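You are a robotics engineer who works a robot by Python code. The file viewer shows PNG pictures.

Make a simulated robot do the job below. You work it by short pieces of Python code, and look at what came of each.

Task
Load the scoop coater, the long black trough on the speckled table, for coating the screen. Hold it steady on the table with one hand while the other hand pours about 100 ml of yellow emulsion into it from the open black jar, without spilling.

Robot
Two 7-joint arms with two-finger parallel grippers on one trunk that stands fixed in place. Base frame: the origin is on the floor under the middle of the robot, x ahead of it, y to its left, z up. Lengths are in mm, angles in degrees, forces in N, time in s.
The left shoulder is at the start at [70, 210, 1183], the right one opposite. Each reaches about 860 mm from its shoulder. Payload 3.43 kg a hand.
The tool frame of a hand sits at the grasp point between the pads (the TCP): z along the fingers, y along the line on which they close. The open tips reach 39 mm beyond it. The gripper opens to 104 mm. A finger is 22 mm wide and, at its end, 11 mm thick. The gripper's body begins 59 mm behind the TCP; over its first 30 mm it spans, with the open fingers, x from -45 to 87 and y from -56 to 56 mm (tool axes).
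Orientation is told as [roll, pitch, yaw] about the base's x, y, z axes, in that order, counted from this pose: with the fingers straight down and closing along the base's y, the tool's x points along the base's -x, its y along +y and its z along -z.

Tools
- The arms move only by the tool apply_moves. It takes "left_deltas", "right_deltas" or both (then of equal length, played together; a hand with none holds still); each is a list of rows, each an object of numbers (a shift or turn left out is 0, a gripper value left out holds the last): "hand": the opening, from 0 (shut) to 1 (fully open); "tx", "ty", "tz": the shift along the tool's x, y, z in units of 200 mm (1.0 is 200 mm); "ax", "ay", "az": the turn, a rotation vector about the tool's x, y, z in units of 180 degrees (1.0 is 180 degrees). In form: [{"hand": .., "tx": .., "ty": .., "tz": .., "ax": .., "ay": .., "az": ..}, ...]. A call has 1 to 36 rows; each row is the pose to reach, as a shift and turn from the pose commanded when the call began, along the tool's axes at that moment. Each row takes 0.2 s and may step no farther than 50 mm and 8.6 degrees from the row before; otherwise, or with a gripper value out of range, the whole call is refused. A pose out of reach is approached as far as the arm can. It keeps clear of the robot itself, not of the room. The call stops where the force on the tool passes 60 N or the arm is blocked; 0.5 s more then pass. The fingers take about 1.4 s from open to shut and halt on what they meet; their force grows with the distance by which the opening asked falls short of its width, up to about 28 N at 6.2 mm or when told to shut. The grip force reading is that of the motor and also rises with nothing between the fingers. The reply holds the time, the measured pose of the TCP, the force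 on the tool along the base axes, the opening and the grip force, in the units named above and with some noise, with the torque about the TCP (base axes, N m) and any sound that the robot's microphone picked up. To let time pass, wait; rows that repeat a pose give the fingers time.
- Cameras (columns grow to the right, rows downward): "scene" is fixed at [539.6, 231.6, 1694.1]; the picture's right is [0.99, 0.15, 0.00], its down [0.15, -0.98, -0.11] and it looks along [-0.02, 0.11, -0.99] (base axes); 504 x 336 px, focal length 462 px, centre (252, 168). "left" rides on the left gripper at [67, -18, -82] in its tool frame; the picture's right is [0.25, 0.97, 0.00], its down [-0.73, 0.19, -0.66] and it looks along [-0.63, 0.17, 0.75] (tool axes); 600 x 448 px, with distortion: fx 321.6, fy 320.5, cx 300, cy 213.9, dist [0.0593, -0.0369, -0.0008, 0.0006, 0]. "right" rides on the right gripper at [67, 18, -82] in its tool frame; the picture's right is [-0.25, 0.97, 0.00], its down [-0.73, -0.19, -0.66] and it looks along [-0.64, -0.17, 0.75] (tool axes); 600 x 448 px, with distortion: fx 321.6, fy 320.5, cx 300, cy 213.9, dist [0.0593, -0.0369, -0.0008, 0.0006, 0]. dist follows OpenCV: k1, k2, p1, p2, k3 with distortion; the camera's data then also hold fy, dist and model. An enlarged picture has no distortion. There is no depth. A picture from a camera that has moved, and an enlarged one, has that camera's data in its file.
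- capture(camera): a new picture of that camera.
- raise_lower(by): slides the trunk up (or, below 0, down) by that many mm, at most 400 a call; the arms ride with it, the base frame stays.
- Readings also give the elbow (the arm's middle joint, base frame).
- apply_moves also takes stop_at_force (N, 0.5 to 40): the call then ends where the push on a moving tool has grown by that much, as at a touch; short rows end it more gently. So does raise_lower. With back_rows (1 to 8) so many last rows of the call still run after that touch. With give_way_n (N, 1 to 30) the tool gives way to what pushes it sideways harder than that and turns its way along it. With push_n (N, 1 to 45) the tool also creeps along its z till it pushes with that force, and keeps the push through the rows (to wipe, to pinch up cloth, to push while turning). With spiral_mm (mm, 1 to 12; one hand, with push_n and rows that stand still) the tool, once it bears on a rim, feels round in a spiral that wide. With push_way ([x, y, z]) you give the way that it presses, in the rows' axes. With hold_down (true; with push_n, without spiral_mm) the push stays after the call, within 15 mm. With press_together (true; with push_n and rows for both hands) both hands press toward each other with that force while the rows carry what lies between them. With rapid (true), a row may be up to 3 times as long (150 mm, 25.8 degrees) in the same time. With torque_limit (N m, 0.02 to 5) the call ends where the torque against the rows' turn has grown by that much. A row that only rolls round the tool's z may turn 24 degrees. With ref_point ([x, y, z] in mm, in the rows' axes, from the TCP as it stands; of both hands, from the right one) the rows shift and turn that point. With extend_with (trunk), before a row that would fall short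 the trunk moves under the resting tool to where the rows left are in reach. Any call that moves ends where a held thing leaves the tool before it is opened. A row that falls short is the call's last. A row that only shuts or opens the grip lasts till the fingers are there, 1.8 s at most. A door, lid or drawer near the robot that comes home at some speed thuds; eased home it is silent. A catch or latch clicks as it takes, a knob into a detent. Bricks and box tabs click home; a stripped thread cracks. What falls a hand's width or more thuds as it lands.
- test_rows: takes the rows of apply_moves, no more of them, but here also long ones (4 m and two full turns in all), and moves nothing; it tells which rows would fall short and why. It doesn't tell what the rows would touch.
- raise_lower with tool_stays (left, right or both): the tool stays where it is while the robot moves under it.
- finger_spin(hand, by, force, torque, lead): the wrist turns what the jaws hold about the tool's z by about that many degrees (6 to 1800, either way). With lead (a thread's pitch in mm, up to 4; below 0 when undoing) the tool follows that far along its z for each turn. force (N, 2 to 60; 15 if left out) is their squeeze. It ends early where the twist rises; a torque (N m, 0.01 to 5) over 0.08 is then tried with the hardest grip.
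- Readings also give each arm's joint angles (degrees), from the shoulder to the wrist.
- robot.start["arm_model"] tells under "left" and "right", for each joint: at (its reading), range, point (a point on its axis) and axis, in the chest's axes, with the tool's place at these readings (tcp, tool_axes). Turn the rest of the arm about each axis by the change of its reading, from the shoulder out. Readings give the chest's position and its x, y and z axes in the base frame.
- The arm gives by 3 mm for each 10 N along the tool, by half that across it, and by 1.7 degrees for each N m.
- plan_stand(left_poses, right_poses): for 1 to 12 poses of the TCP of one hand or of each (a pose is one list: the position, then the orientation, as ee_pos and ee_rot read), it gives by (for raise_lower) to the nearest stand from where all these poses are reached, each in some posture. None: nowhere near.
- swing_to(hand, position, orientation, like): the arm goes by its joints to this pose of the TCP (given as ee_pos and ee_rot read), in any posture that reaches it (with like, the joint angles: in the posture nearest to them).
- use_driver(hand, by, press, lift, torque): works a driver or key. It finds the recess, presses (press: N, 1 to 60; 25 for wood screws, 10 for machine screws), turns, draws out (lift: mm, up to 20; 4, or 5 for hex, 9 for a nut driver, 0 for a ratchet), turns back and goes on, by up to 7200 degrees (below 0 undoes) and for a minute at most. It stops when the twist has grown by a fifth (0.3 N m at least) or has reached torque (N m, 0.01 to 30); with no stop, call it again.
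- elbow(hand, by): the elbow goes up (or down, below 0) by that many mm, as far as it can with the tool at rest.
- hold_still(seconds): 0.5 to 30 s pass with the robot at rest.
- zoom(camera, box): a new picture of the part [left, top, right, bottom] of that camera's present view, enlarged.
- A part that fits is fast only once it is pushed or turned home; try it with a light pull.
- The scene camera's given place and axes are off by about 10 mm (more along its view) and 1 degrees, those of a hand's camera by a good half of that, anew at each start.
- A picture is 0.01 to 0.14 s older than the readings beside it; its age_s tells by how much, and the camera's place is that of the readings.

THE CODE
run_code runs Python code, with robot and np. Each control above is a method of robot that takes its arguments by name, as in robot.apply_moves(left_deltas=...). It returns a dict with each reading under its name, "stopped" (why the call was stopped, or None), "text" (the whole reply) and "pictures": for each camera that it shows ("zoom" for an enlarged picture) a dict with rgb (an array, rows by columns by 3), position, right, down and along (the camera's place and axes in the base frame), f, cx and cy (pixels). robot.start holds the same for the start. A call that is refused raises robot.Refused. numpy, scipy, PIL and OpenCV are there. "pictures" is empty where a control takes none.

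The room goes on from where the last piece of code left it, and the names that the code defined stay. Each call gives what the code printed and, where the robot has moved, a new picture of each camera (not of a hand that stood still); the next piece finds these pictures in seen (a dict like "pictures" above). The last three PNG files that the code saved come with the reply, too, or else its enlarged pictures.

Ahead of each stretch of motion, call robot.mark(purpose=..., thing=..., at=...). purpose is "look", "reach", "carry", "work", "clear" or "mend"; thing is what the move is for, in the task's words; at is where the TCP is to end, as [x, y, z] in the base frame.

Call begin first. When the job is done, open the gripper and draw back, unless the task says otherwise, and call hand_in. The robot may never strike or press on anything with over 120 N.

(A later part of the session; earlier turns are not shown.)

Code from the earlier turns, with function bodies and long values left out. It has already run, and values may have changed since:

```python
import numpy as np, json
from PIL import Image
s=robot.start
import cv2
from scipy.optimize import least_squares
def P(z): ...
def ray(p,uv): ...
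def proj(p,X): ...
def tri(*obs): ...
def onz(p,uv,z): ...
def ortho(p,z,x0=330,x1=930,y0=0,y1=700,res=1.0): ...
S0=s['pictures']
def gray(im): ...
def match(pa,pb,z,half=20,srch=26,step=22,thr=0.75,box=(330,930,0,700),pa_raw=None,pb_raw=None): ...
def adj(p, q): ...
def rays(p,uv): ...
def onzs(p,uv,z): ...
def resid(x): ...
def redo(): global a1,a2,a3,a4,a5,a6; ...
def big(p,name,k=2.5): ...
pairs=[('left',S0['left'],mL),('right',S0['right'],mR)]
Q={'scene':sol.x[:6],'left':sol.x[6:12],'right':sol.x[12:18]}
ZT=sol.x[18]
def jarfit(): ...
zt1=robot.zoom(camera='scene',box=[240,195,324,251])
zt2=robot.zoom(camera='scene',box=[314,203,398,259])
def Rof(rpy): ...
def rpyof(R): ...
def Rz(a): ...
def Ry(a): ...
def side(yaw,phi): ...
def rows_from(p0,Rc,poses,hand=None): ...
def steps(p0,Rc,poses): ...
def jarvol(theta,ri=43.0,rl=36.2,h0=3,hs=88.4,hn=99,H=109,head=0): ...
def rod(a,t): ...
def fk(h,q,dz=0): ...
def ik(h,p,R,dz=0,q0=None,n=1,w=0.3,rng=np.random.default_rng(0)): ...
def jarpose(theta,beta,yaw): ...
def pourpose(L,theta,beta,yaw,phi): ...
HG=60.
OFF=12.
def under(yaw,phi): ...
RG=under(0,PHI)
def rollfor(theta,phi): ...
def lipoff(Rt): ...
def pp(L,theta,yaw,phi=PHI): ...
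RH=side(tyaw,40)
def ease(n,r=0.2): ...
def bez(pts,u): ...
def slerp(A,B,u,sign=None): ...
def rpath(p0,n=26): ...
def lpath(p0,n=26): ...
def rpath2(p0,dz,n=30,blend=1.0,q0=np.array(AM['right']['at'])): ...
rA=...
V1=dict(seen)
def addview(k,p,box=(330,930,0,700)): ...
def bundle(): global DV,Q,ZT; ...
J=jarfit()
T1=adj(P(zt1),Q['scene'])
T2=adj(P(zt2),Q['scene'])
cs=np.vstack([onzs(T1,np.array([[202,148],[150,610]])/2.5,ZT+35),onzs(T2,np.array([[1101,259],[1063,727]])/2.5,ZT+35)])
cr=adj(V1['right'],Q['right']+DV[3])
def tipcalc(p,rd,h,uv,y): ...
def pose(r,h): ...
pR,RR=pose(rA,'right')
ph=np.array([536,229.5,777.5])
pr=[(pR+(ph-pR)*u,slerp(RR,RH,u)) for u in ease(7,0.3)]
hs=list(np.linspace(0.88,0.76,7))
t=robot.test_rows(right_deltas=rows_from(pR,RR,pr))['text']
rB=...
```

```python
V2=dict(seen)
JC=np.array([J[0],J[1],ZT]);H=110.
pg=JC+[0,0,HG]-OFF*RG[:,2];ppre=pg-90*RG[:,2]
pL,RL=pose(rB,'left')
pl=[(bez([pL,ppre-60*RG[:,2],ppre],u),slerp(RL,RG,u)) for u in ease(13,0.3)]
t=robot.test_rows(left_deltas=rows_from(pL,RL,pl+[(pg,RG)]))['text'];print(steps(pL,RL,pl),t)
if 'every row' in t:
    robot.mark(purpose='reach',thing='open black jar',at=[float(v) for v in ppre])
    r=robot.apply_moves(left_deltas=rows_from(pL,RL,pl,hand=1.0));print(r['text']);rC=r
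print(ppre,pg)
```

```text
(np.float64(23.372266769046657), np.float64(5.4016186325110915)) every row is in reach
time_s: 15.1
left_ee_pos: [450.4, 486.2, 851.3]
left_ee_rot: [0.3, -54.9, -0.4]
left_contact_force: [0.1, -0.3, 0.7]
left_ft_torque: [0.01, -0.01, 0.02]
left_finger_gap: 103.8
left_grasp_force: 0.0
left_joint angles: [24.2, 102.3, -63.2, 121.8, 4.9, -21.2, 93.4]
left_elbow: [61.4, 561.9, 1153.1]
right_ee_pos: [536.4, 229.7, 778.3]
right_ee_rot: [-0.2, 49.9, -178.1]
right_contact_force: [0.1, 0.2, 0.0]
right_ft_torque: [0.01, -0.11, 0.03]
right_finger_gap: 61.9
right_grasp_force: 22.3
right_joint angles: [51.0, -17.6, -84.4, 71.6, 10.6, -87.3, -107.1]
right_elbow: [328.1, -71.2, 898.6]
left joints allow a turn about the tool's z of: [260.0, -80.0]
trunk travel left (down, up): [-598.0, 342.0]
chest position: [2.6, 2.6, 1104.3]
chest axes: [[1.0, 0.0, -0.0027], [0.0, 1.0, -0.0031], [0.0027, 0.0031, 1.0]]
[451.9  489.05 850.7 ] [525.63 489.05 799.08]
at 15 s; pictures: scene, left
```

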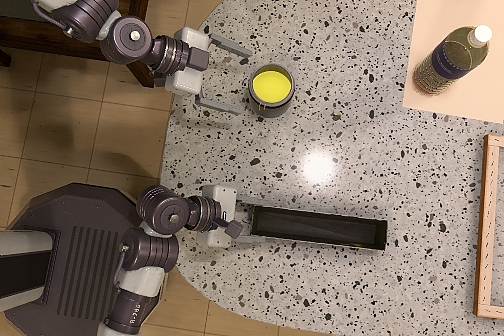

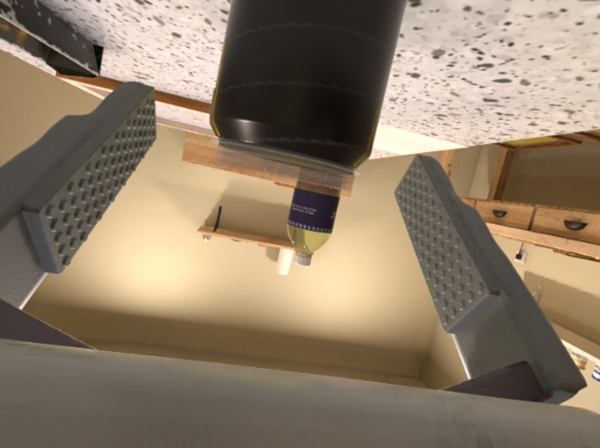

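```python
V3=dict(seen)
pL,RL=pose(rC,'left')
p=V3['left'];print(RL.T@(p['position']-pL))
pc=adj(p,Q['left'])
# true TCP from finger corners
obs=[((155,88),(10.3,-51.9,37.6)),((156,139),(-10.3,-51.9,37.6)),((416,156),(10.3,51.9,37.6)),((395,194),(-10.3,51.9,37.6))]
so=least_squares(lambda d:np.concatenate([proj(pc,pL+d+RL@np.array(x))[0]-uv for uv,x in obs]),np.zeros(3));print('tcp offset',so.x,so.fun)
def sil(pc,pts,x0):
    def f(x):
        r=[]
        for uv in pts:
            o,d=ray(pc,uv);d2=d[:2]/np.linalg.norm(d[:2]);v=x-o[:2];r.append(abs(v[0]*d2[1]-v[1]*d2[0])-45.55)
        return r
    so=least_squares(f,x0);return so.x,so.fun
print(sil(pc,[(231,0),(221,60),(211,118),(406,0),(388,75),(373,140)],JC[:2]))
zq=robot.zoom(camera='scene',box=[185,35,311,119]);zc=adj(P(zq),Q['scene'])
im=cv2.resize(zc['rgb'],None,fx=2.5,fy=2.5,interpolation=cv2.INTER_CUBIC)
for uv,x in obs:
    u=proj(zc,pL+RL@np.array(x))[0]*2.5;cv2.circle(im,tuple(int(v) for v in u),3,(255,0,0),-1)
Image.fromarray(im).save('a.png')
zq2=robot.zoom(camera='left',box=[180,60,400,225]);zc2=adj(P(zq2),Q['left'])
im=cv2.resize(zc2['rgb'],None,fx=2,fy=2,interpolation=cv2.INTER_CUBIC)
th=np.linspace(0,2*np.pi,80)
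for z,rr in ((842,39),(821.3,45.56)):
    for u in proj(zc2,np.stack([JC[0]+rr*np.cos(th),JC[1]+rr*np.sin(th),z+0*th],1))*2: cv2.circle(im,tuple(int(v) for v in u),1,(255,0,0),-1)
Image.fromarray(im).save('b.png')
```

```text
[ 65.3  -16.7  -82.39]
tcp offset [ 1.97 -1.25  1.53] [-0.64  1.1   0.3   0.57  0.91 -1.11 -0.56 -0.82]
(array([539.72, 490.27]), array([ 0.18, -0.05, -0.14, -0.02, -0.11,  0.13]))
at 15 s; pictures: a.png, b.png
```

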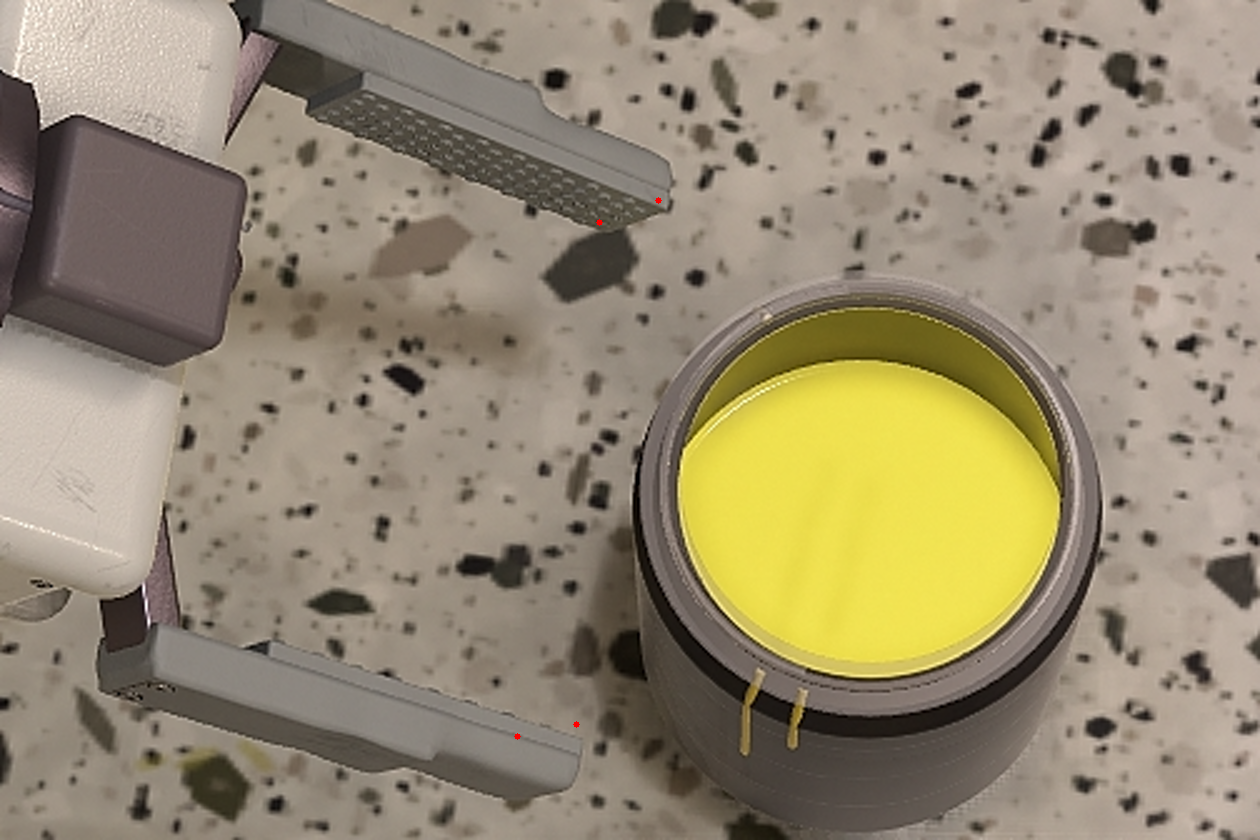

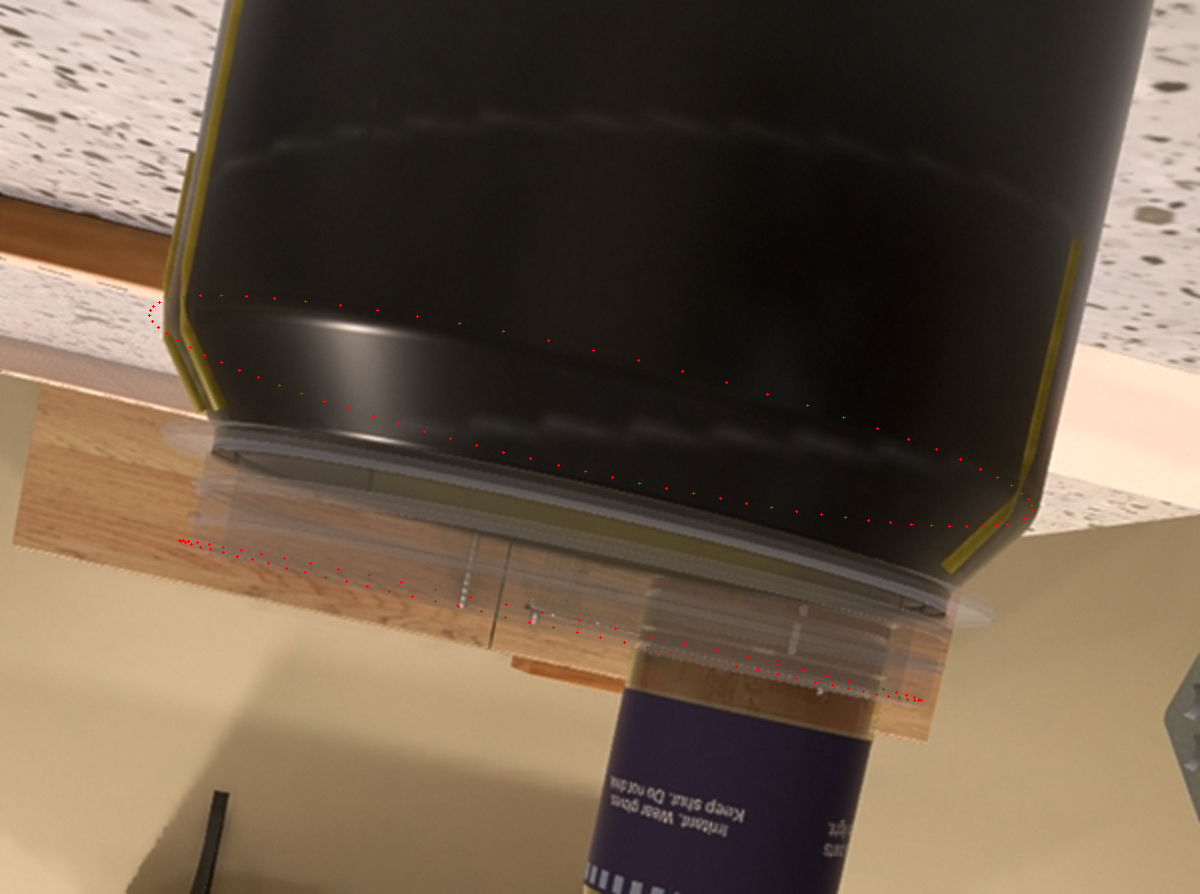

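```python
JCr=np.array([535.5,490.8,732.])
pg=JCr+[0,0,HG]-OFF*RG[:,2]
pl=[(bez([pL,pg-70*RG[:,2],pg-35*RG[:,2],pg],u),slerp(RL,RG,min(1,2*u))) for u in ease(9,0.3)]
robot.mark(purpose='reach',thing='open black jar',at=[float(v) for v in pg])
r=robot.apply_moves(left_deltas=rows_from(pL,RL,pl+[pl[-1]],hand=[1.0]*9+[0.78]));print(r['text']);rD=r
```

```text
time_s: 18.2
left_ee_pos: [526.1, 491.6, 800.6]
left_ee_rot: [0.0, -55.2, 0.0]
left_contact_force: [0.1, 0.7, 1.2]
left_ft_torque: [0.08, -0.02, -0.02]
left_finger_gap: 90.4
left_grasp_force: 24.7
left_joint angles: [27.2, 85.6, -56.8, 106.1, -5.3, -20.2, 89.3]
left_elbow: [108.8, 563.1, 1066.6]
right_ee_pos: [536.4, 229.8, 778.4]
right_ee_rot: [-0.2, 49.9, -178.1]
right_contact_force: [0.2, 0.1, -0.2]
right_ft_torque: [0.05, -0.07, -0.08]
right_finger_gap: 61.9
right_grasp_force: 22.9
right_joint angles: [51.0, -17.6, -84.4, 71.6, 10.6, -87.4, -107.1]
right_elbow: [328.1, -71.2, 898.6]
left joints allow a turn about the tool's z of: [260.0, -80.0]
trunk travel left (down, up): [-598.0, 342.0]
chest position: [2.9, 2.6, 1104.3]
chest axes: [[1.0, 0.0, -0.003], [0.0, 1.0, -0.0032], [0.003, 0.0032, 1.0]]
at 18 s; pictures: scene, left
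```

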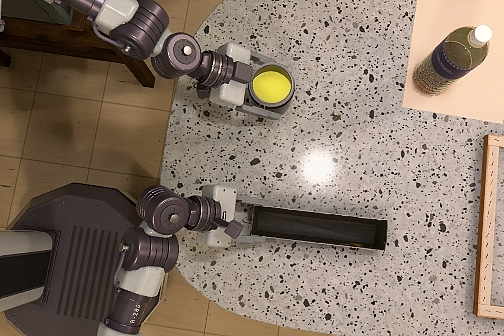

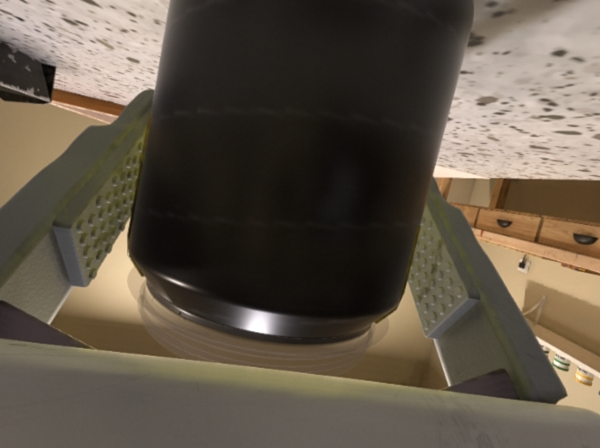

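```python
pG,RGm=pose(rD,'left')
a_t=RG.T@np.array([0,0,1.]);O_t=RG.T@(np.array([535.5,491.6,732.])-pG)
e1=np.array([0,1.,0]);e2=np.cross(a_t,e1)
ang=np.linspace(0,2*np.pi,60,endpoint=False)
jp=np.vstack([O_t+h*a_t+rr*(np.outer(np.cos(ang),e1)+np.outer(np.sin(ang),e2)) for h,rr in [(h,45.6) for h in np.linspace(0,90,19)]+[(102,44),(110,39)]])
def boxp(x,y,z,n=(4,4,12)): return np.array(np.meshgrid(np.linspace(*x,n[0]),np.linspace(*y,n[1]),np.linspace(*z,n[2]))).reshape(3,-1).T
fp=np.vstack([boxp((-11,11),(sg*45,sg*58),(10,39)) for sg in(1,-1)]+[boxp((-12,12),(sg*45,sg*65),(-60,12)) for sg in(1,-1)])
bp=np.vstack([boxp((-45,87),(-56,56),(-120,-59),(8,8,5)),boxp((45,105),(-50,12),(-120,-59),(4,4,4))])
TN=(cs[0]+cs[1])/2;TF=(cs[2]+cs[3])/2;tu=(TF-TN)/np.linalg.norm(TF-TN);tv=np.cross([0,0,1.],tu)
def clear(p,R):
    out=[]
    for pts in (jp,fp,bp):
        W=p+pts@R.T;u=(W-TN)@tu;v=(W-TN)@tv
        d=np.linalg.norm(np.stack([np.maximum(0,np.maximum(-u,u-267)),np.maximum(0,abs(v)-31),np.maximum(0,W[:,2]-768)],1),axis=1)
        d2=np.linalg.norm(np.stack([u-267,np.maximum(0,abs(v)-31),np.maximum(0,W[:,2]-780)],1),axis=1)
        out+=[min(d.min(),d2.min()),W[:,2].min()-732]
    return np.array(out)
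LIP=TN+tu*140+tv*5;print(LIP)
for yaw in (-15,-25):
  for th in (40,45,50,55,60,65,70,75,80):
    for z in range(780,880):
        p,R=pp([LIP[0],LIP[1],z],th,yaw);c=clear(p,R)
        if c.min()>=9: break
    print(yaw,th,z,c.round(),R@a_t)
print([(t,round(jarvol(t,43.2,36.4,2.5,89,100,110)),round(jarvol(t,43.2,43.2,2.5,89,100,110))) for t in range(52,80,2)],np.pi*43.2**2*(781.4-734.7)/1000)
```

```text
[674.29 237.28 767.2 ]
-15 40 848 [14. 27. 10. 46. 69. 57.] [-0.32 -0.56  0.77]
-15 45 844 [17. 28.  9. 44. 72. 63.] [-0.37 -0.6   0.71]
-15 50 838 [18. 29.  9. 42. 72. 68.] [-0.43 -0.63  0.64]
-15 55 833 [20. 31.  9. 41. 71. 75.] [-0.49 -0.66  0.57]
-15 60 829 [22. 35. 10. 41. 71. 83.] [-0.54 -0.67  0.5 ]
-15 65 825 [23. 39.  9. 43. 69. 92.] [-0.6  -0.68  0.42]
-15 70 820 [ 24.  43.   9.  43.  66. 100.] [-0.66 -0.67  0.34]
-15 75 809 [18. 41.  9. 37. 56. 92.] [-0.71 -0.65  0.26]
-15 80 799 [13. 40.  9. 32. 47. 83.] [-0.77 -0.62  0.17]
-25 40 854 [ 9. 33. 16. 52. 79. 63.] [-0.41 -0.49  0.77]
-25 45 845 [10. 29.  9. 45. 77. 64.] [-0.47 -0.53  0.71]
-25 50 840 [12. 31.  9. 44. 77. 70.] [-0.53 -0.55  0.64]
-25 55 835 [13. 33. 10. 43. 76. 77.] [-0.59 -0.57  0.57]
-25 60 830 [15. 36. 10. 42. 74. 84.] [-0.65 -0.57  0.5 ]
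-25 65 825 [16. 39.  9. 43. 71. 92.] [-0.71 -0.56  0.42]
-25 70 822 [ 19.  45.  10.  45.  68. 102.] [-0.76 -0.55  0.34]
-25 75 817 [ 20.  49.   9.  45.  64. 100.] [-0.81 -0.52  0.26]
-25 80 811 [21. 52. 10. 44. 60. 95.] [-0.86 -0.48  0.17]
[(52, 350, 306), (54, 330, 283), (56, 308, 260), (58, 286, 237), (60, 265, 215), (62, 243, 194), (64, 223, 173), (66, 202, 154), (68, 183, 135), (70, 164, 117), (72, 146, 100), (74, 128, 84), (76, 112, 69), (78, 96, 55)] 273.8005063081136
at 18 s; pictures: none, as the robot has not moved
```

```python
pRh,RRh=pose(rD,'right')
rp=np.vstack([boxp((-45,87),(-56,56),(-120,-59),(8,8,5)),boxp((45,105),(-12,50),(-120,-59),(4,4,4)),boxp((-45,45),(-50,50),(-250,-120),(5,5,8)),boxp((-11,11),(-50,50),(-60,39),(2,4,8))])@RRh.T+pRh
lp=np.vstack([jp[::5],fp[::3],bp,boxp((-45,45),(-50,50),(-250,-120),(5,5,8))])
from scipy.spatial import cKDTree
kd=cKDTree(rp)
LIP=TN+tu*150+tv*5
for yaw,phi in ((-15,35),(-5,35),(-15,25),(-5,25),(-15,15),(-5,15)):
  for th in (55,62,70):
    for z in range(780,880):
        p,R=pp([LIP[0],LIP[1],z],th,yaw,phi);c=clear(p,R)
        if c.min()>=9: break
    print(yaw,phi,th,z,c.round(),R@a_t,kd.query(p+lp@R.T)[0].min().round())
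```

```text
-15 35 55 833 [20. 31.  9. 41. 71. 75.] [-0.49 -0.66  0.57] 21.0
-15 35 62 827 [22. 36.  9. 41. 70. 86.] [-0.57 -0.68  0.47] 16.0
-15 35 70 820 [ 24.  43.   9.  43.  66. 100.] [-0.66 -0.67  0.34] 12.0
-5 35 55 832 [24. 30.  9. 40. 68. 74.] [-0.36 -0.73  0.57] 8.0
-5 35 62 827 [27. 36. 10. 41. 68. 86.] [-0.44 -0.77  0.47] 10.0
-5 35 70 800 [ 9. 23.  9. 23. 46. 80.] [-0.53 -0.78  0.34] 8.0
-15 25 55 837 [19. 35.  9. 45. 60. 55.] [-0.54 -0.61  0.57] 4.0
-15 25 62 829 [22. 38.  9. 43. 58. 65.] [-0.6  -0.65  0.47] 4.0
-15 25 70 822 [25. 45. 10. 44. 56. 78.] [-0.67 -0.66  0.34] 3.0
-5 25 55 834 [23. 32.  9. 42. 53. 52.] [-0.43 -0.7   0.57] 2.0
-5 25 62 827 [25. 36.  9. 41. 54. 63.] [-0.48 -0.74  0.47] 1.0
-5 25 70 821 [28. 44. 10. 43. 54. 77.] [-0.54 -0.77  0.34] 2.0
-15 15 55 834 [12. 32.  9. 45. 40. 28.] [-0.6  -0.55  0.57] 5.0
-15 15 62 830 [19. 39. 10. 46. 45. 42.] [-0.65 -0.6   0.47] 4.0
-15 15 70 821 [23. 44.  9. 44. 42. 53.] [-0.69 -0.64  0.34] 4.0
-5 15 55 834 [20. 32.  9. 45. 37. 28.] [-0.5  -0.65  0.57] 3.0
-5 15 62 827 [24. 36.  9. 43. 39. 39.] [-0.53 -0.71  0.47] 2.0
-5 15 70 819 [26. 42.  9. 42. 38. 51.] [-0.57 -0.75  0.34] 3.0
at 18 s; pictures: none, as the robot has not moved
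```

```python
LIP=TN+tu*165+tv*5
for yaw,phi in ((-15,35),(-25,35),(-15,45),(-25,45),(-10,55),(-20,55),(-30,55)):
  for th in (45,55,62,70):
    for z in range(780,880):
        p,R=pp([LIP[0],LIP[1],z],th,yaw,phi);c=clear(p,R)
        if c.min()>=9: break
    o=ik('left',p,R,-79,[49,45,-56,74,-29,-11,-11])[0]
    print(yaw,phi,th,z,c.round(),R@a_t,kd.query(p+lp@R.T)[0].min().round(),round(o[0],1),o[2].round())
```

```text
-15 35 45 844 [17. 28.  9. 44. 72. 63.] [-0.37 -0.6   0.71] 33.0 0.0 [ 54.  45. -48.  81. -39. -25.  19.]
-15 35 55 833 [20. 31.  9. 41. 71. 75.] [-0.49 -0.66  0.57] 31.0 0.0 [ 57.  46. -53.  80. -37. -24.   8.]
-15 35 62 827 [22. 36.  9. 41. 70. 86.] [-0.57 -0.68  0.47] 25.0 0.0 [ 58.  45. -54.  79. -37. -24.  -1.]
-15 35 70 820 [ 22.  43.   9.  43.  66. 100.] [-0.66 -0.67  0.34] 20.0 0.0 [ 59.  45. -55.  79. -37. -24. -11.]
-25 35 45 845 [10. 29.  9. 45. 77. 64.] [-0.47 -0.53  0.71] 49.0 0.0 [ 58.  44. -49.  72. -43. -13.  10.]
-25 35 55 835 [11. 33. 10. 43. 76. 77.] [-0.59 -0.57  0.57] 42.0 0.0 [ 60.  44. -52.  72. -41. -12.  -1.]
-25 35 62 828 [10. 37.  9. 42. 73. 87.] [-0.68 -0.57  0.47] 38.0 0.0 [ 60.  44. -53.  71. -41. -12. -10.]
-25 35 70 822 [ 10.  45.  10.  45.  68. 102.] [-0.76 -0.55  0.34] 37.0 0.0 [ 60.  43. -53.  72. -41. -12. -20.]
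-15 45 45 838 [18. 22.  9. 40. 82. 80.] [-0.28 -0.65  0.71] 44.0 0.0 [ 65.  45. -58.  76. -50. -23.  25.]
-15 45 55 830 [20. 28.  9. 40. 83. 95.] [-0.43 -0.7   0.57] 45.0 0.0 [ 67.  44. -61.  74. -50. -22.  11.]
-15 45 62 814 [13. 23.  9. 32. 71. 96.] [-0.54 -0.7   0.47] 42.0 0.0 [ 66.  42. -60.  72. -49. -22.  -1.]
-15 45 70 804 [ 9. 27. 12. 30. 62. 98.] [-0.66 -0.67  0.34] 38.0 0.0 [ 67.  41. -61.  71. -48. -22. -14.]
-25 45 45 838 [12. 22.  9. 40. 86. 80.] [-0.39 -0.59  0.71] 56.0 0.0 [ 68.  43. -60.  67. -51. -12.  14.]
-25 45 55 831 [15. 29. 10. 41. 85. 96.] [-0.55 -0.61  0.57] 60.0 0.0 [ 68.  41. -58.  65. -52. -12.  -2.]
-25 45 62 823 [ 10.  32.   9.  41.  80. 105.] [-0.65 -0.59  0.47] 57.0 0.0 [ 69.  41. -60.  64. -51. -12. -12.]
-25 45 70 821 [  9.  44.  16.  47.  80. 115.] [-0.77 -0.54  0.34] 58.0 0.0 [ 69.  40. -59.  64. -52. -13. -24.]
-10 55 45 833 [19. 18. 10. 39. 90. 96.] [-0.11 -0.7   0.71] 48.0 0.0 [ 71.  41. -60.  71. -64. -26.  33.]
-10 55 55 811 [ 9.  9. 12. 26. 76. 98.] [-0.32 -0.76  0.57] 46.0 0.0 [ 70.  38. -60.  66. -62. -26.  12.]
-10 55 62 807 [  9.  16.  17.  30.  75. 111.] [-0.47 -0.75  0.47] 49.0 0.0 [ 72.  37. -61.  63. -61. -25.  -1.]
-10 55 70 803 [  9.  26.  22.  34.  74. 110.] [-0.64 -0.69  0.34] 54.0 0.0 [ 73.  35. -63.  61. -61. -24. -17.]
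-20 55 45 833 [16. 18. 10. 39. 94. 96.] [-0.23 -0.67  0.71] 57.0 0.0 [ 72.  40. -61.  64. -63. -17.  20.]
-20 55 55 816 [  9.  14.  12.  31.  83. 103.] [-0.44 -0.69  0.57] 59.0 0.0 [ 73.  37. -62.  59. -61. -16.   0.]
-20 55 62 813 [  9.  22.  17.  36.  82. 117.] [-0.59 -0.66  0.47] 65.0 0.0 [ 75.  36. -64.  56. -61. -15. -12.]
-20 55 70 818 [  9.  41.  26.  49.  90. 125.] [-0.75 -0.57  0.34] 73.0 0.0 [ 77.  34. -66.  55. -62. -15. -27.]
-30 55 45 832 [11. 17.  9. 38. 96. 95.] [-0.34 -0.62  0.71] 69.0 0.0 [ 76.  37. -67.  54. -62.  -6.   8.]
-30 55 55 825 [  9.  23.  14.  40.  93. 112.] [-0.56 -0.6   0.57] 75.0 0.0 [ 78.  34. -66.  49. -62.  -6. -12.]
-30 55 62 833 [  9.  42.  26.  56. 103. 137.] [-0.69 -0.54  0.47] 83.0 0.0 [ 80.  33. -68.  47. -63.  -5. -24.]
-30 55 70 831 [ 10.  54.  33.  62. 105. 138.] [-0.84 -0.43  0.34] 89.0 0.0 [ 81.  32. -68.  46. -63.  -5. -38.]
at 18 s; pictures: none, as the robot has not moved
```

```python
YAW,PH=-17,50
LIP=TN+tu*160+tv*6
def lipz(th): return np.interp(th,[30,45,55,62,70,80],[860,841,826,815,810,810])
def PP(th): return pp([LIP[0],LIP[1],lipz(th)],th,YAW,PH)
for th in (45,50,55,58,62,66,70,74):
    p,R=PP(th);print(th,p,clear(p,R).round(),R@a_t,kd.query(p+lp@R.T)[0].min().round())
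p45,R45=PP(45)
def sm(x): x=np.clip(x,0,1);return x*x*(3-2*x)
def carry(u): return bez([pG,pG+[0,0,75],(pG+p45)/2+[20,10,55],p45+[5,35,15],p45],u),slerp(RG,R45,sm((u-0.1)/0.9)*0.5+0.5*np.clip((u-0.1)/0.9,0,1)**1.5)
pl=[carry(u) for u in ease(24,0.25)]
ok=True
for p,R in pl:
    c=clear(p,R);dk=kd.query(p+lp@R.T)[0].min();print(p.round(),round(np.degrees(np.arccos(min(1,(R@a_t)[2])))),c.round(),round(dk));ok&=(c[[0,2,4]].min()>9 and dk>30)
t=robot.test_rows(left_deltas=rows_from(pG,RG,pl+[PP(th) for th in (50,55,60,65,70,75)]))['text'];print(steps(pG,RG,pl),t,ok)
if ok and 'every row' in t:
    robot.mark(purpose='carry',thing='open black jar',at=[float(v) for v in p45])
    r=robot.apply_moves(left_deltas=rows_from(pG,RG,pl));print(r['text']);rE=r;cur=pl[-1]
```

```text
45 [708.88 297.5  842.38] [21. 26. 15. 45. 94. 94.] [-0.25 -0.66  0.71] 48.0
50 [714.34 295.55 840.18] [20. 25. 11. 41. 91. 98.] [-0.34 -0.69  0.64] 47.0
55 [719.21 292.78 837.99] [ 18.  24.  11.  38.  86. 102.] [-0.43 -0.7   0.57] 48.0
58 [721.86 290.74 836.45] [ 16.  24.  12.  37.  83. 105.] [-0.49 -0.7   0.53] 49.0
62 [725.06 287.59 834.37] [ 13.  24.  15.  35.  77. 108.] [-0.56 -0.68  0.47] 51.0
66 [727.87 283.94 836.03] [ 13.  28.  17.  37.  76. 112.] [-0.63 -0.66  0.41] 53.0
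70 [730.27 279.79 837.62] [ 14.  33.  19.  38.  75. 110.] [-0.7  -0.63  0.34] 52.0
74 [732.24 275.13 841.61] [ 11.  40.  22.  42.  77. 112.] [-0.77 -0.58  0.28] 55.0
[526. 492. 803.] 0 [187.   2. 169.  39. 196.  18.] 142
[527. 491. 808.] 0 [187.   8. 169.  45. 197.  24.] 142
[528. 490. 816.] 0 [185.  16. 169.  53. 198.  32.] 141
[532. 487. 826.] 0 [182.  25. 168.  62. 196.  42.] 137
[538. 482. 835.] 0 [177.  34. 166.  71. 193.  51.] 132
[547. 475. 844.] 2 [171.  42. 161.  79. 188.  59.] 124
[558. 466. 851.] 3 [164.  47. 155.  84. 181.  65.] 116
[570. 456. 856.] 5 [156.  51. 147.  87. 175.  69.] 105
[584. 445. 860.] 8 [147.  53. 137.  88. 168.  73.] 95
[598. 433. 862.] 10 [138.  54. 127.  88. 161.  76.] 85
[612. 420. 864.] 13 [128.  54. 116.  87. 155.  77.] 76
[626. 407. 865.] 17 [118.  53. 105.  84. 150.  79.] 67
[640. 394. 864.] 20 [107.  51.  93.  81. 144.  81.] 62
[654. 381. 863.] 23 [ 96.  49.  82.  77. 138.  82.] 59
[666. 368. 862.] 27 [ 85.  46.  70.  73. 132.  84.] 59
[677. 356. 860.] 30 [ 74.  43.  60.  69. 125.  85.] 59
[687. 344. 857.] 33 [ 63.  40.  50.  64. 119.  87.] 57
[696. 332. 854.] 36 [ 53.  37.  41.  60. 113.  89.] 57
[702. 322. 851.] 39 [ 44.  34.  33.  56. 107.  90.] 56
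[706. 313. 848.] 41 [ 36.  31.  26.  52. 103.  92.] 56
[708. 306. 846.] 43 [29. 29. 21. 49. 99. 93.] 53
[709. 301. 844.] 44 [25. 27. 18. 47. 96. 93.] 51
[709. 298. 843.] 45 [22. 26. 16. 45. 94. 93.] 49
[709. 297. 842.] 45 [21. 26. 15. 45. 94. 94.] 48
(np.float64(19.281436261564618), np.float64(5.392828582230158)) every row is in reach True
time_s: 23.4
left_ee_pos: [708.5, 299.5, 840.3]
left_ee_rot: [36.2, -19.3, -82.4]
left_contact_force: [0.2, -0.5, -3.3]
left_ft_torque: [-0.06, 0.03, -0.01]
left_finger_gap: 90.4
left_grasp_force: 24.5
left_joint angles: [70.1, 44.6, -62.2, 74.5, -56.5, -20.3, 27.5]
left_elbow: [328.9, 439.7, 1026.6]
right_ee_pos: [536.5, 229.7, 778.3]
right_ee_rot: [-0.2, 49.8, -178.0]
right_contact_force: [-0.1, -0.9, -0.3]
right_ft_torque: [0.05, -0.1, -0.05]
right_finger_gap: 61.9
right_grasp_force: 22.2
right_joint angles: [51.1, -17.7, -84.5, 71.7, 10.7, -87.6, -107.0]
right_elbow: [328.1, -71.2, 898.6]
left joints allow a turn about the tool's z of: [230.0, -190.0]
trunk travel left (down, up): [-598.0, 342.0]
chest position: [4.9, 3.3, 1102.9]
chest axes: [[1.0, 0.0, -0.0047], [0.0, 1.0, -0.0026], [0.0047, 0.0026, 1.0]]
at 23 s; pictures: scene, left
```

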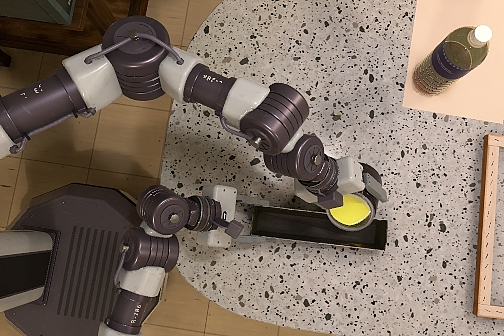

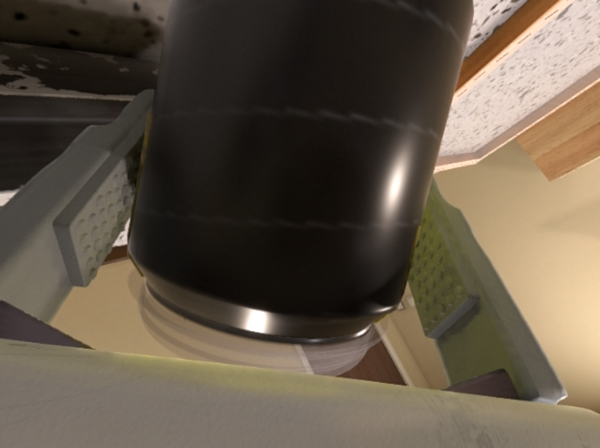

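```python
robot.mark(purpose='work',thing='pour yellow emulsion into the scoop coater',at=[float(v) for v in PP(66)[0]])
w0=robot.hold_still(seconds=1.0);print(w0['text'])
def view(r,name='a.png',box=[290,165,416,249+0]):
    zq=robot.zoom(camera='scene',box=box);zc=adj(P(zq),Q['scene'])
    im=cv2.resize(zc['rgb'],None,fx=2.5,fy=2.5,interpolation=cv2.INTER_CUBIC)
    p,R=pose(r,'left');C=p+(O_t+H*a_t+39*(np.outer(np.cos(ang),e1)+np.outer(np.sin(ang),e2)))@R.T
    for u in proj(zc,C)*2.5: cv2.circle(im,tuple(int(v) for v in u),1,(255,0,0),-1)
    L=p+lipoff(R);print('lip',L,'u,v',(L-TN)@tu,(L-TN)@tv,'tilt',np.degrees(np.arccos((R@a_t)[2])))
    for X,c in ((L,(255,0,0)),([L[0],L[1],736],(0,255,255))): cv2.circle(im,tuple(int(v) for v in proj(zc,np.array(X))[0]*2.5),3,c,-1)
    for u in proj(zc,cs)*2.5: cv2.circle(im,tuple(int(v) for v in u),3,(0,255,0),-1)
    Image.fromarray(im).save(name);return zc
zc=view(w0,box=[280,175,406,259])
```

```text
time_s: 24.4
left_ee_pos: [708.6, 299.7, 840.3]
left_ee_rot: [36.1, -19.3, -82.3]
left_contact_force: [-1.2, -0.2, -4.0]
left_mean force: [-0.12, -0.24, -3.45]
left_ft_torque: [-0.04, 0.01, 0.04]
left_finger_gap: 90.4
left_grasp_force: 24.2
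left_joint angles: [70.1, 44.6, -62.2, 74.5, -56.5, -20.2, 27.5]
left_elbow: [328.9, 439.7, 1026.6]
right_ee_pos: [536.6, 229.7, 778.3]
right_ee_rot: [-0.2, 49.7, -178.0]
right_contact_force: [0.1, -0.2, 0.4]
right_mean force: [-0.05, -0.33, 0.62]
right_ft_torque: [0.04, -0.14, -0.07]
right_finger_gap: 61.9
right_grasp_force: 23.0
right_joint angles: [51.1, -17.7, -84.5, 71.7, 10.7, -87.6, -107.0]
right_elbow: [328.1, -71.2, 898.6]
trunk travel left (down, up): [-598.0, 342.0]
chest position: [5.0, 3.3, 1102.9]
chest axes: [[1.0, 0.0, -0.0047], [0.0, 1.0, -0.0026], [0.0047, 0.0026, 1.0]]
lip [694.16 241.11 839.05] u,v 159.97566212873076 8.189787377849875 tilt 44.916186992343604
at 24 s; pictures: scene, a.png
```

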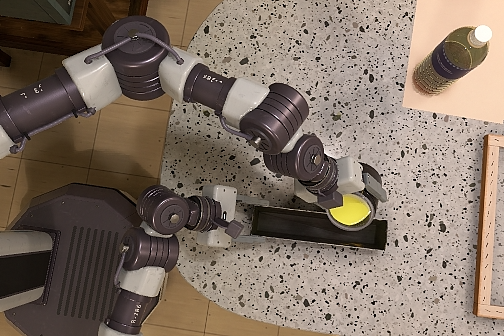

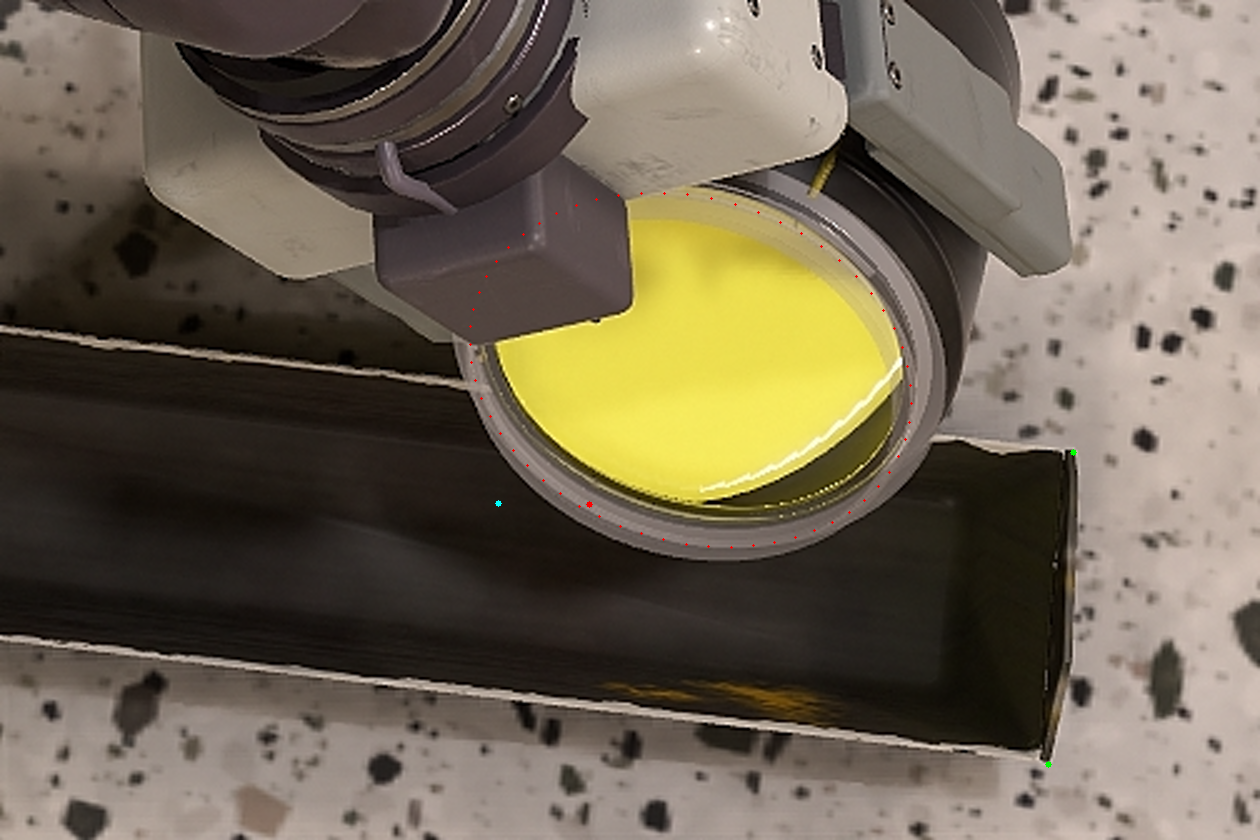

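```python
def tilt(t0,t1,n,r=0.25,extra=0):
    global cur
    pl=[PP(t0+(t1-t0)*u) for u in ease(n,r)];pl+=[pl[-1]]*extra
    res=robot.apply_moves(left_deltas=rows_from(cur[0],cur[1],pl));cur=pl[-1];return res
def brief(r): print({k:v for k,v in r.items() if k in('stopped','time_s','left_ee_pos','left_ee_rot','left_contact_force','left_mean force','left_ft_torque','left_finger_gap','right_contact_force','right_mean force','right_finger_gap') or 'sound' in k})
r=tilt(45,61,14);brief(r)
zc=view(r,box=[280,175,406,259])
```

```text
{'stopped': None, 'time_s': 27.5, 'left_ee_pos': [725.1, 288.7, 833.9], 'left_ee_rot': [40.0, -3.4, -102.9], 'left_contact_force': [-0.3, 0.7, -3.2], 'left_ft_torque': [-0.06, 0.08, 0.0], 'left_finger_gap': 90.4, 'right_contact_force': [0.2, 0.4, 0.5], 'right_finger_gap': 61.9}
lip [695.23 239.05 815.75] u,v 160.9866839055901 6.092535336932267 tilt 60.84377520322833
at 28 s; pictures: scene, left, a.png
```

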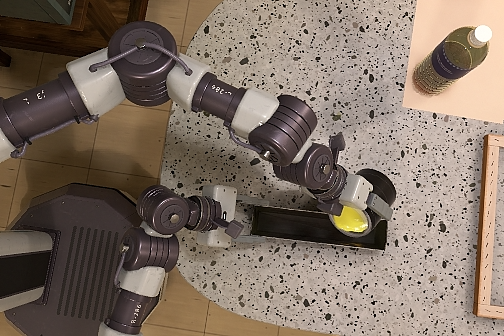

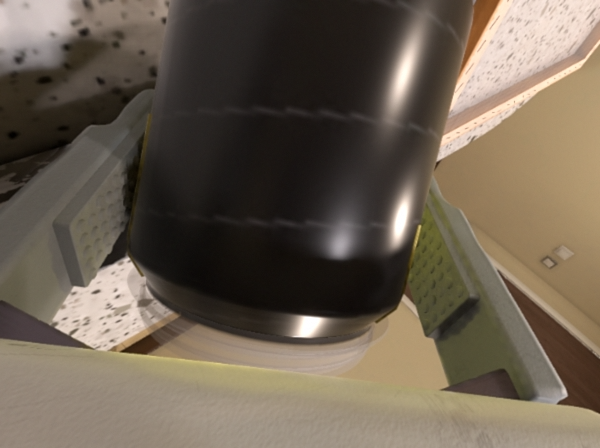

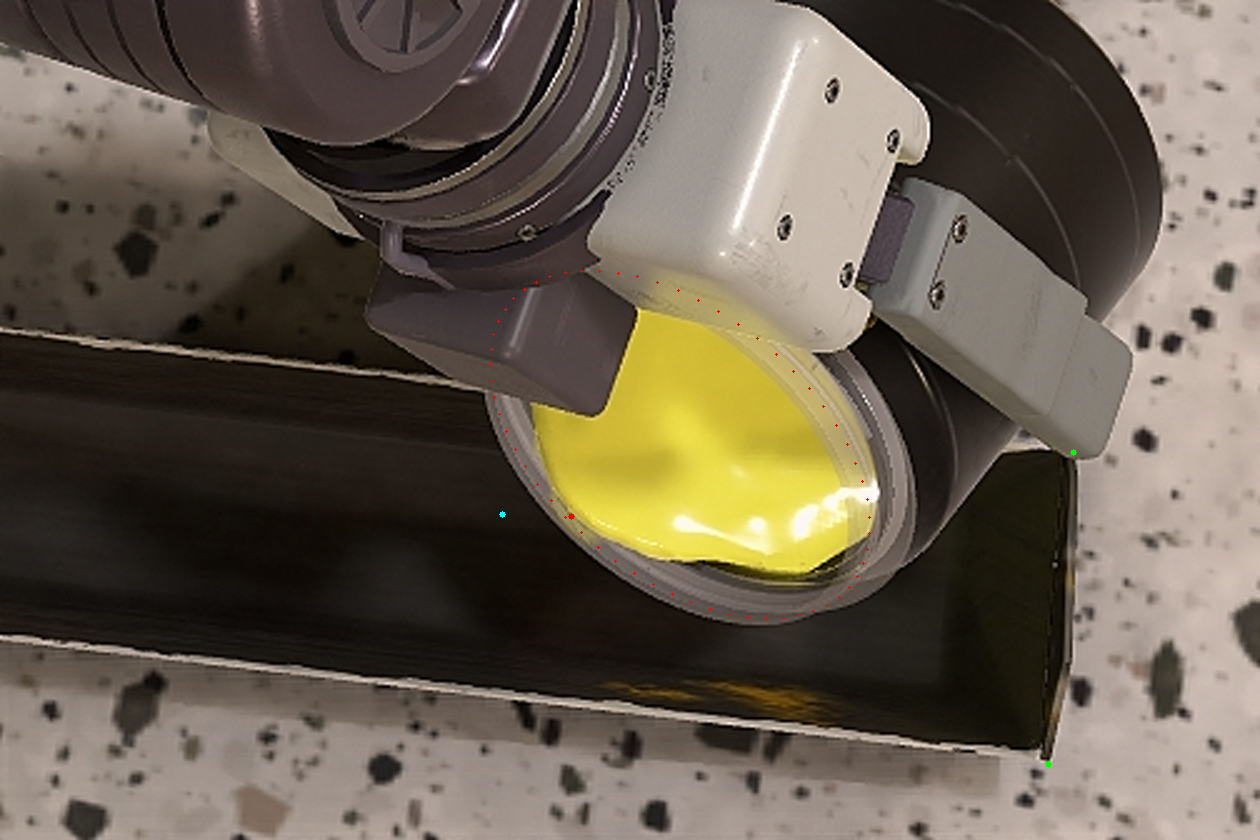

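```python
r=tilt(61,66,8);brief(r)
zc=view(r,box=[245,165,401,269])
c=robot.capture(camera='right');Image.fromarray(c['pictures']['right']['rgb']).save('b.png');print(c.get('time_s'))
```

```text
{'stopped': None, 'time_s': 32.3, 'left_ee_pos': [728.3, 284.5, 834.4], 'left_ee_rot': [40.2, 2.0, -109.3], 'left_contact_force': [-0.2, 0.3, -2.9], 'left_ft_torque': [-0.03, 0.06, -0.01], 'left_finger_gap': 90.4, 'right_contact_force': [0.3, -0.8, 0.7], 'right_finger_gap': 61.9}
lip [694.89 239.27 811.06] u,v 160.6482029896133 6.323503379912155 tilt 65.84286472383754
None
at 33 s; pictures: scene, left, a.png, b.png
```

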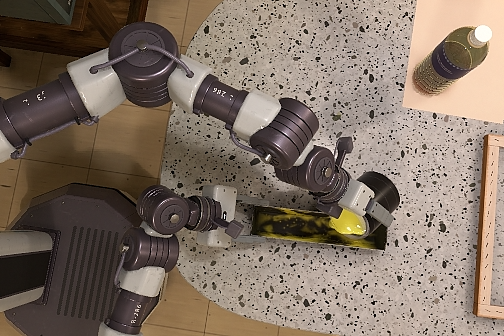

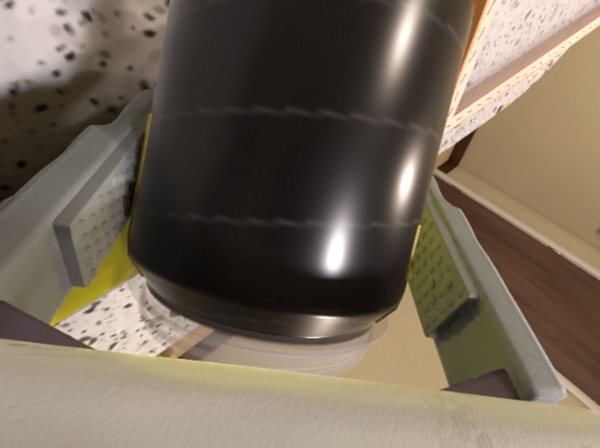

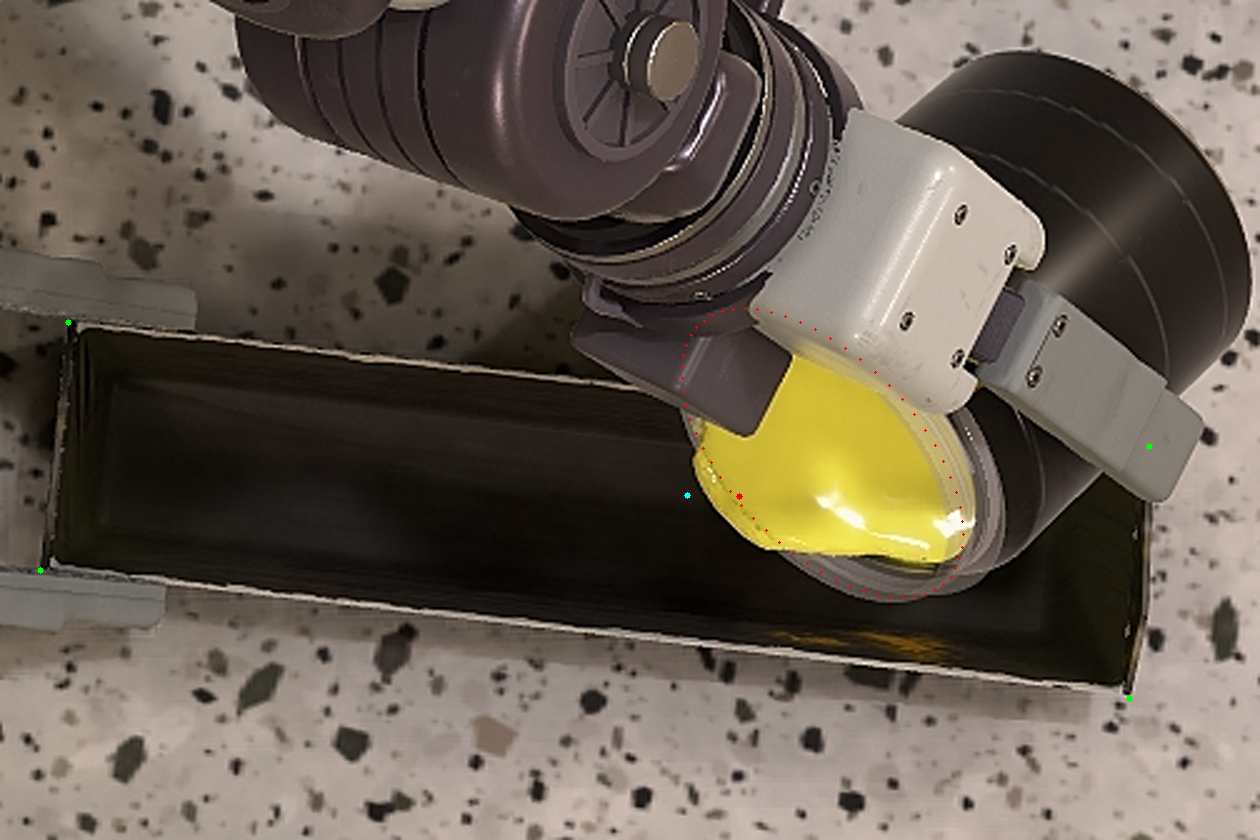

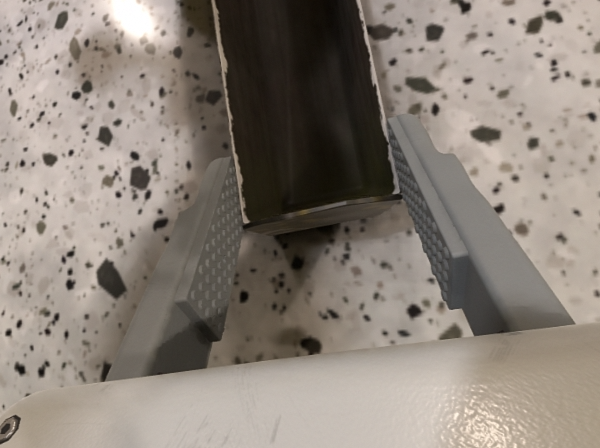

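```python
r=robot.hold_still(seconds=1.0);brief(r)
c=robot.capture(camera='right');Image.fromarray(c['pictures']['right']['rgb']).save('b.png');c1=c['pictures']['right']
zc=view(r,box=[245,165,401,269])
```

```text
{'stopped': None, 'time_s': 36.8, 'left_ee_pos': [728.2, 284.6, 834.6], 'left_ee_rot': [40.2, 2.0, -109.3], 'left_contact_force': [0.4, -0.9, -3.2], 'left_mean force': [0.15, -0.1, -3.3], 'left_ft_torque': [0.0, 0.05, 0.01], 'left_finger_gap': 90.4, 'right_contact_force': [-0.1, -0.2, 0.3], 'right_mean force': [0.36, -0.39, 0.84], 'right_finger_gap': 61.9}
lip [694.79 239.37 811.26] u,v 160.55148326523397 6.426679418389937 tilt 65.84286472383754
at 37 s; pictures: scene, b.png, a.png
```

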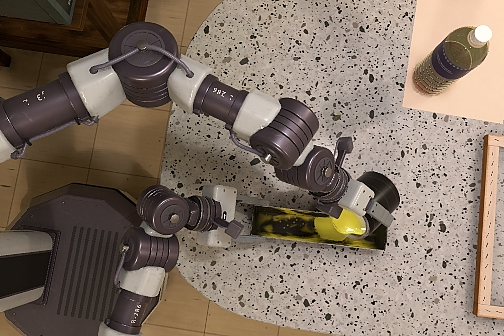

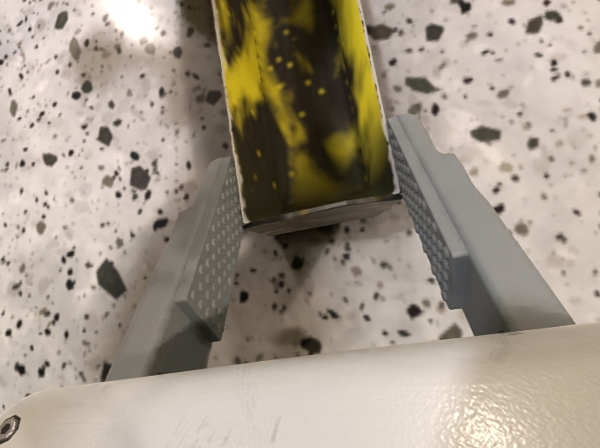

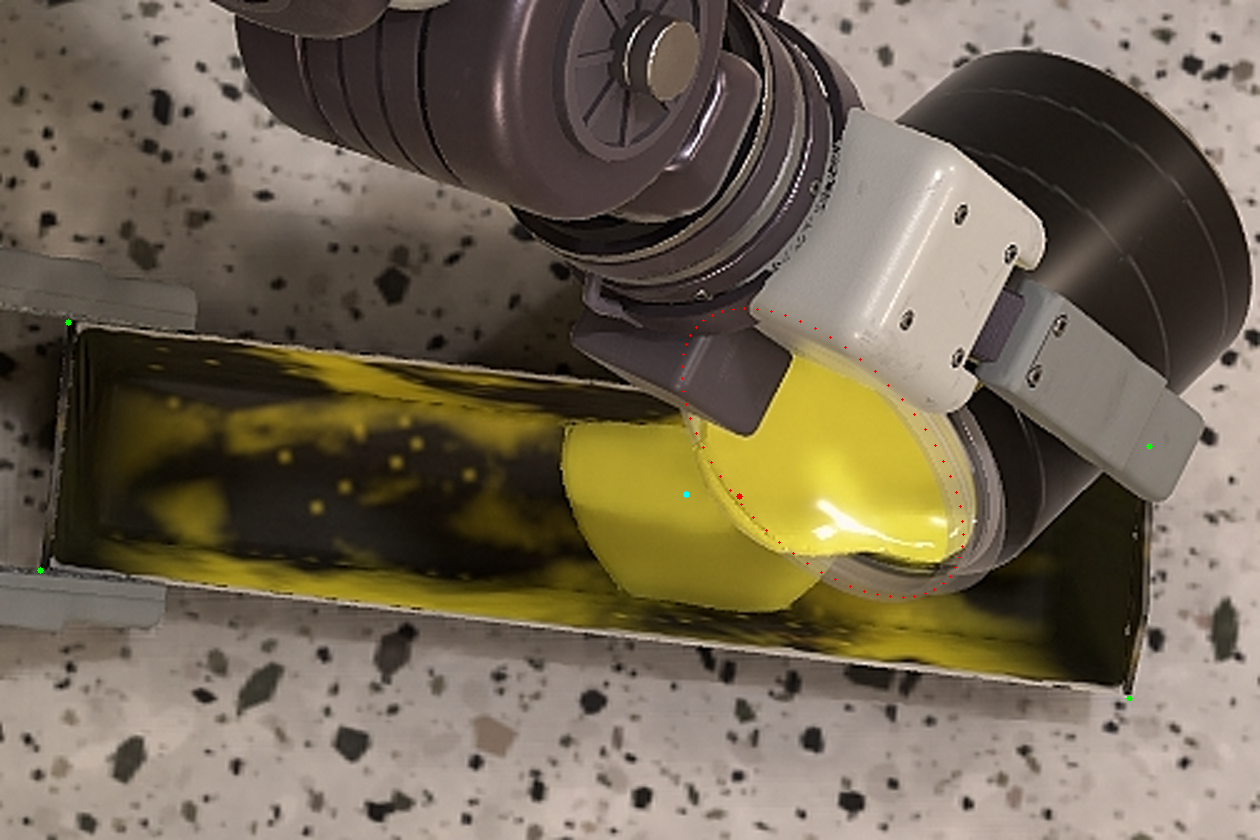

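```python
r=tilt(66,71,10);brief(r)
r=robot.hold_still(seconds=2.0);brief(r)
zc=view(r,box=[245,165,401,269])
c=robot.capture(camera='right');Image.fromarray(c['pictures']['right']['rgb']).save('b.png');c2=c['pictures']['right']
```

```text
{'stopped': None, 'time_s': 42.4, 'left_ee_pos': [732.7, 280.3, 838.7], 'left_ee_rot': [39.4, 8.2, -116.3], 'left_contact_force': [0.4, -0.1, -2.7], 'left_ft_torque': [-0.04, 0.03, 0.02], 'left_finger_gap': 90.4, 'right_contact_force': [-0.1, 0.0, 0.2], 'right_finger_gap': 61.9}
{'stopped': None, 'time_s': 44.6, 'left_ee_pos': [732.6, 280.2, 838.7], 'left_ee_rot': [39.4, 8.2, -116.3], 'left_contact_force': [0.7, 0.2, -2.4], 'left_mean force': [-0.1, 0.01, -2.94], 'left_ft_torque': [-0.02, 0.04, 0.0], 'left_finger_gap': 90.4, 'right_contact_force': [-0.6, -0.6, -0.1], 'right_mean force': [0.09, -0.42, 0.42], 'right_finger_gap': 61.9}
lip [696.35 240.32 809.86] u,v 162.14542221093765 7.328907447714238 tilt 71.22481973625436
at 46 s; pictures: scene, left, a.png, b.png
```

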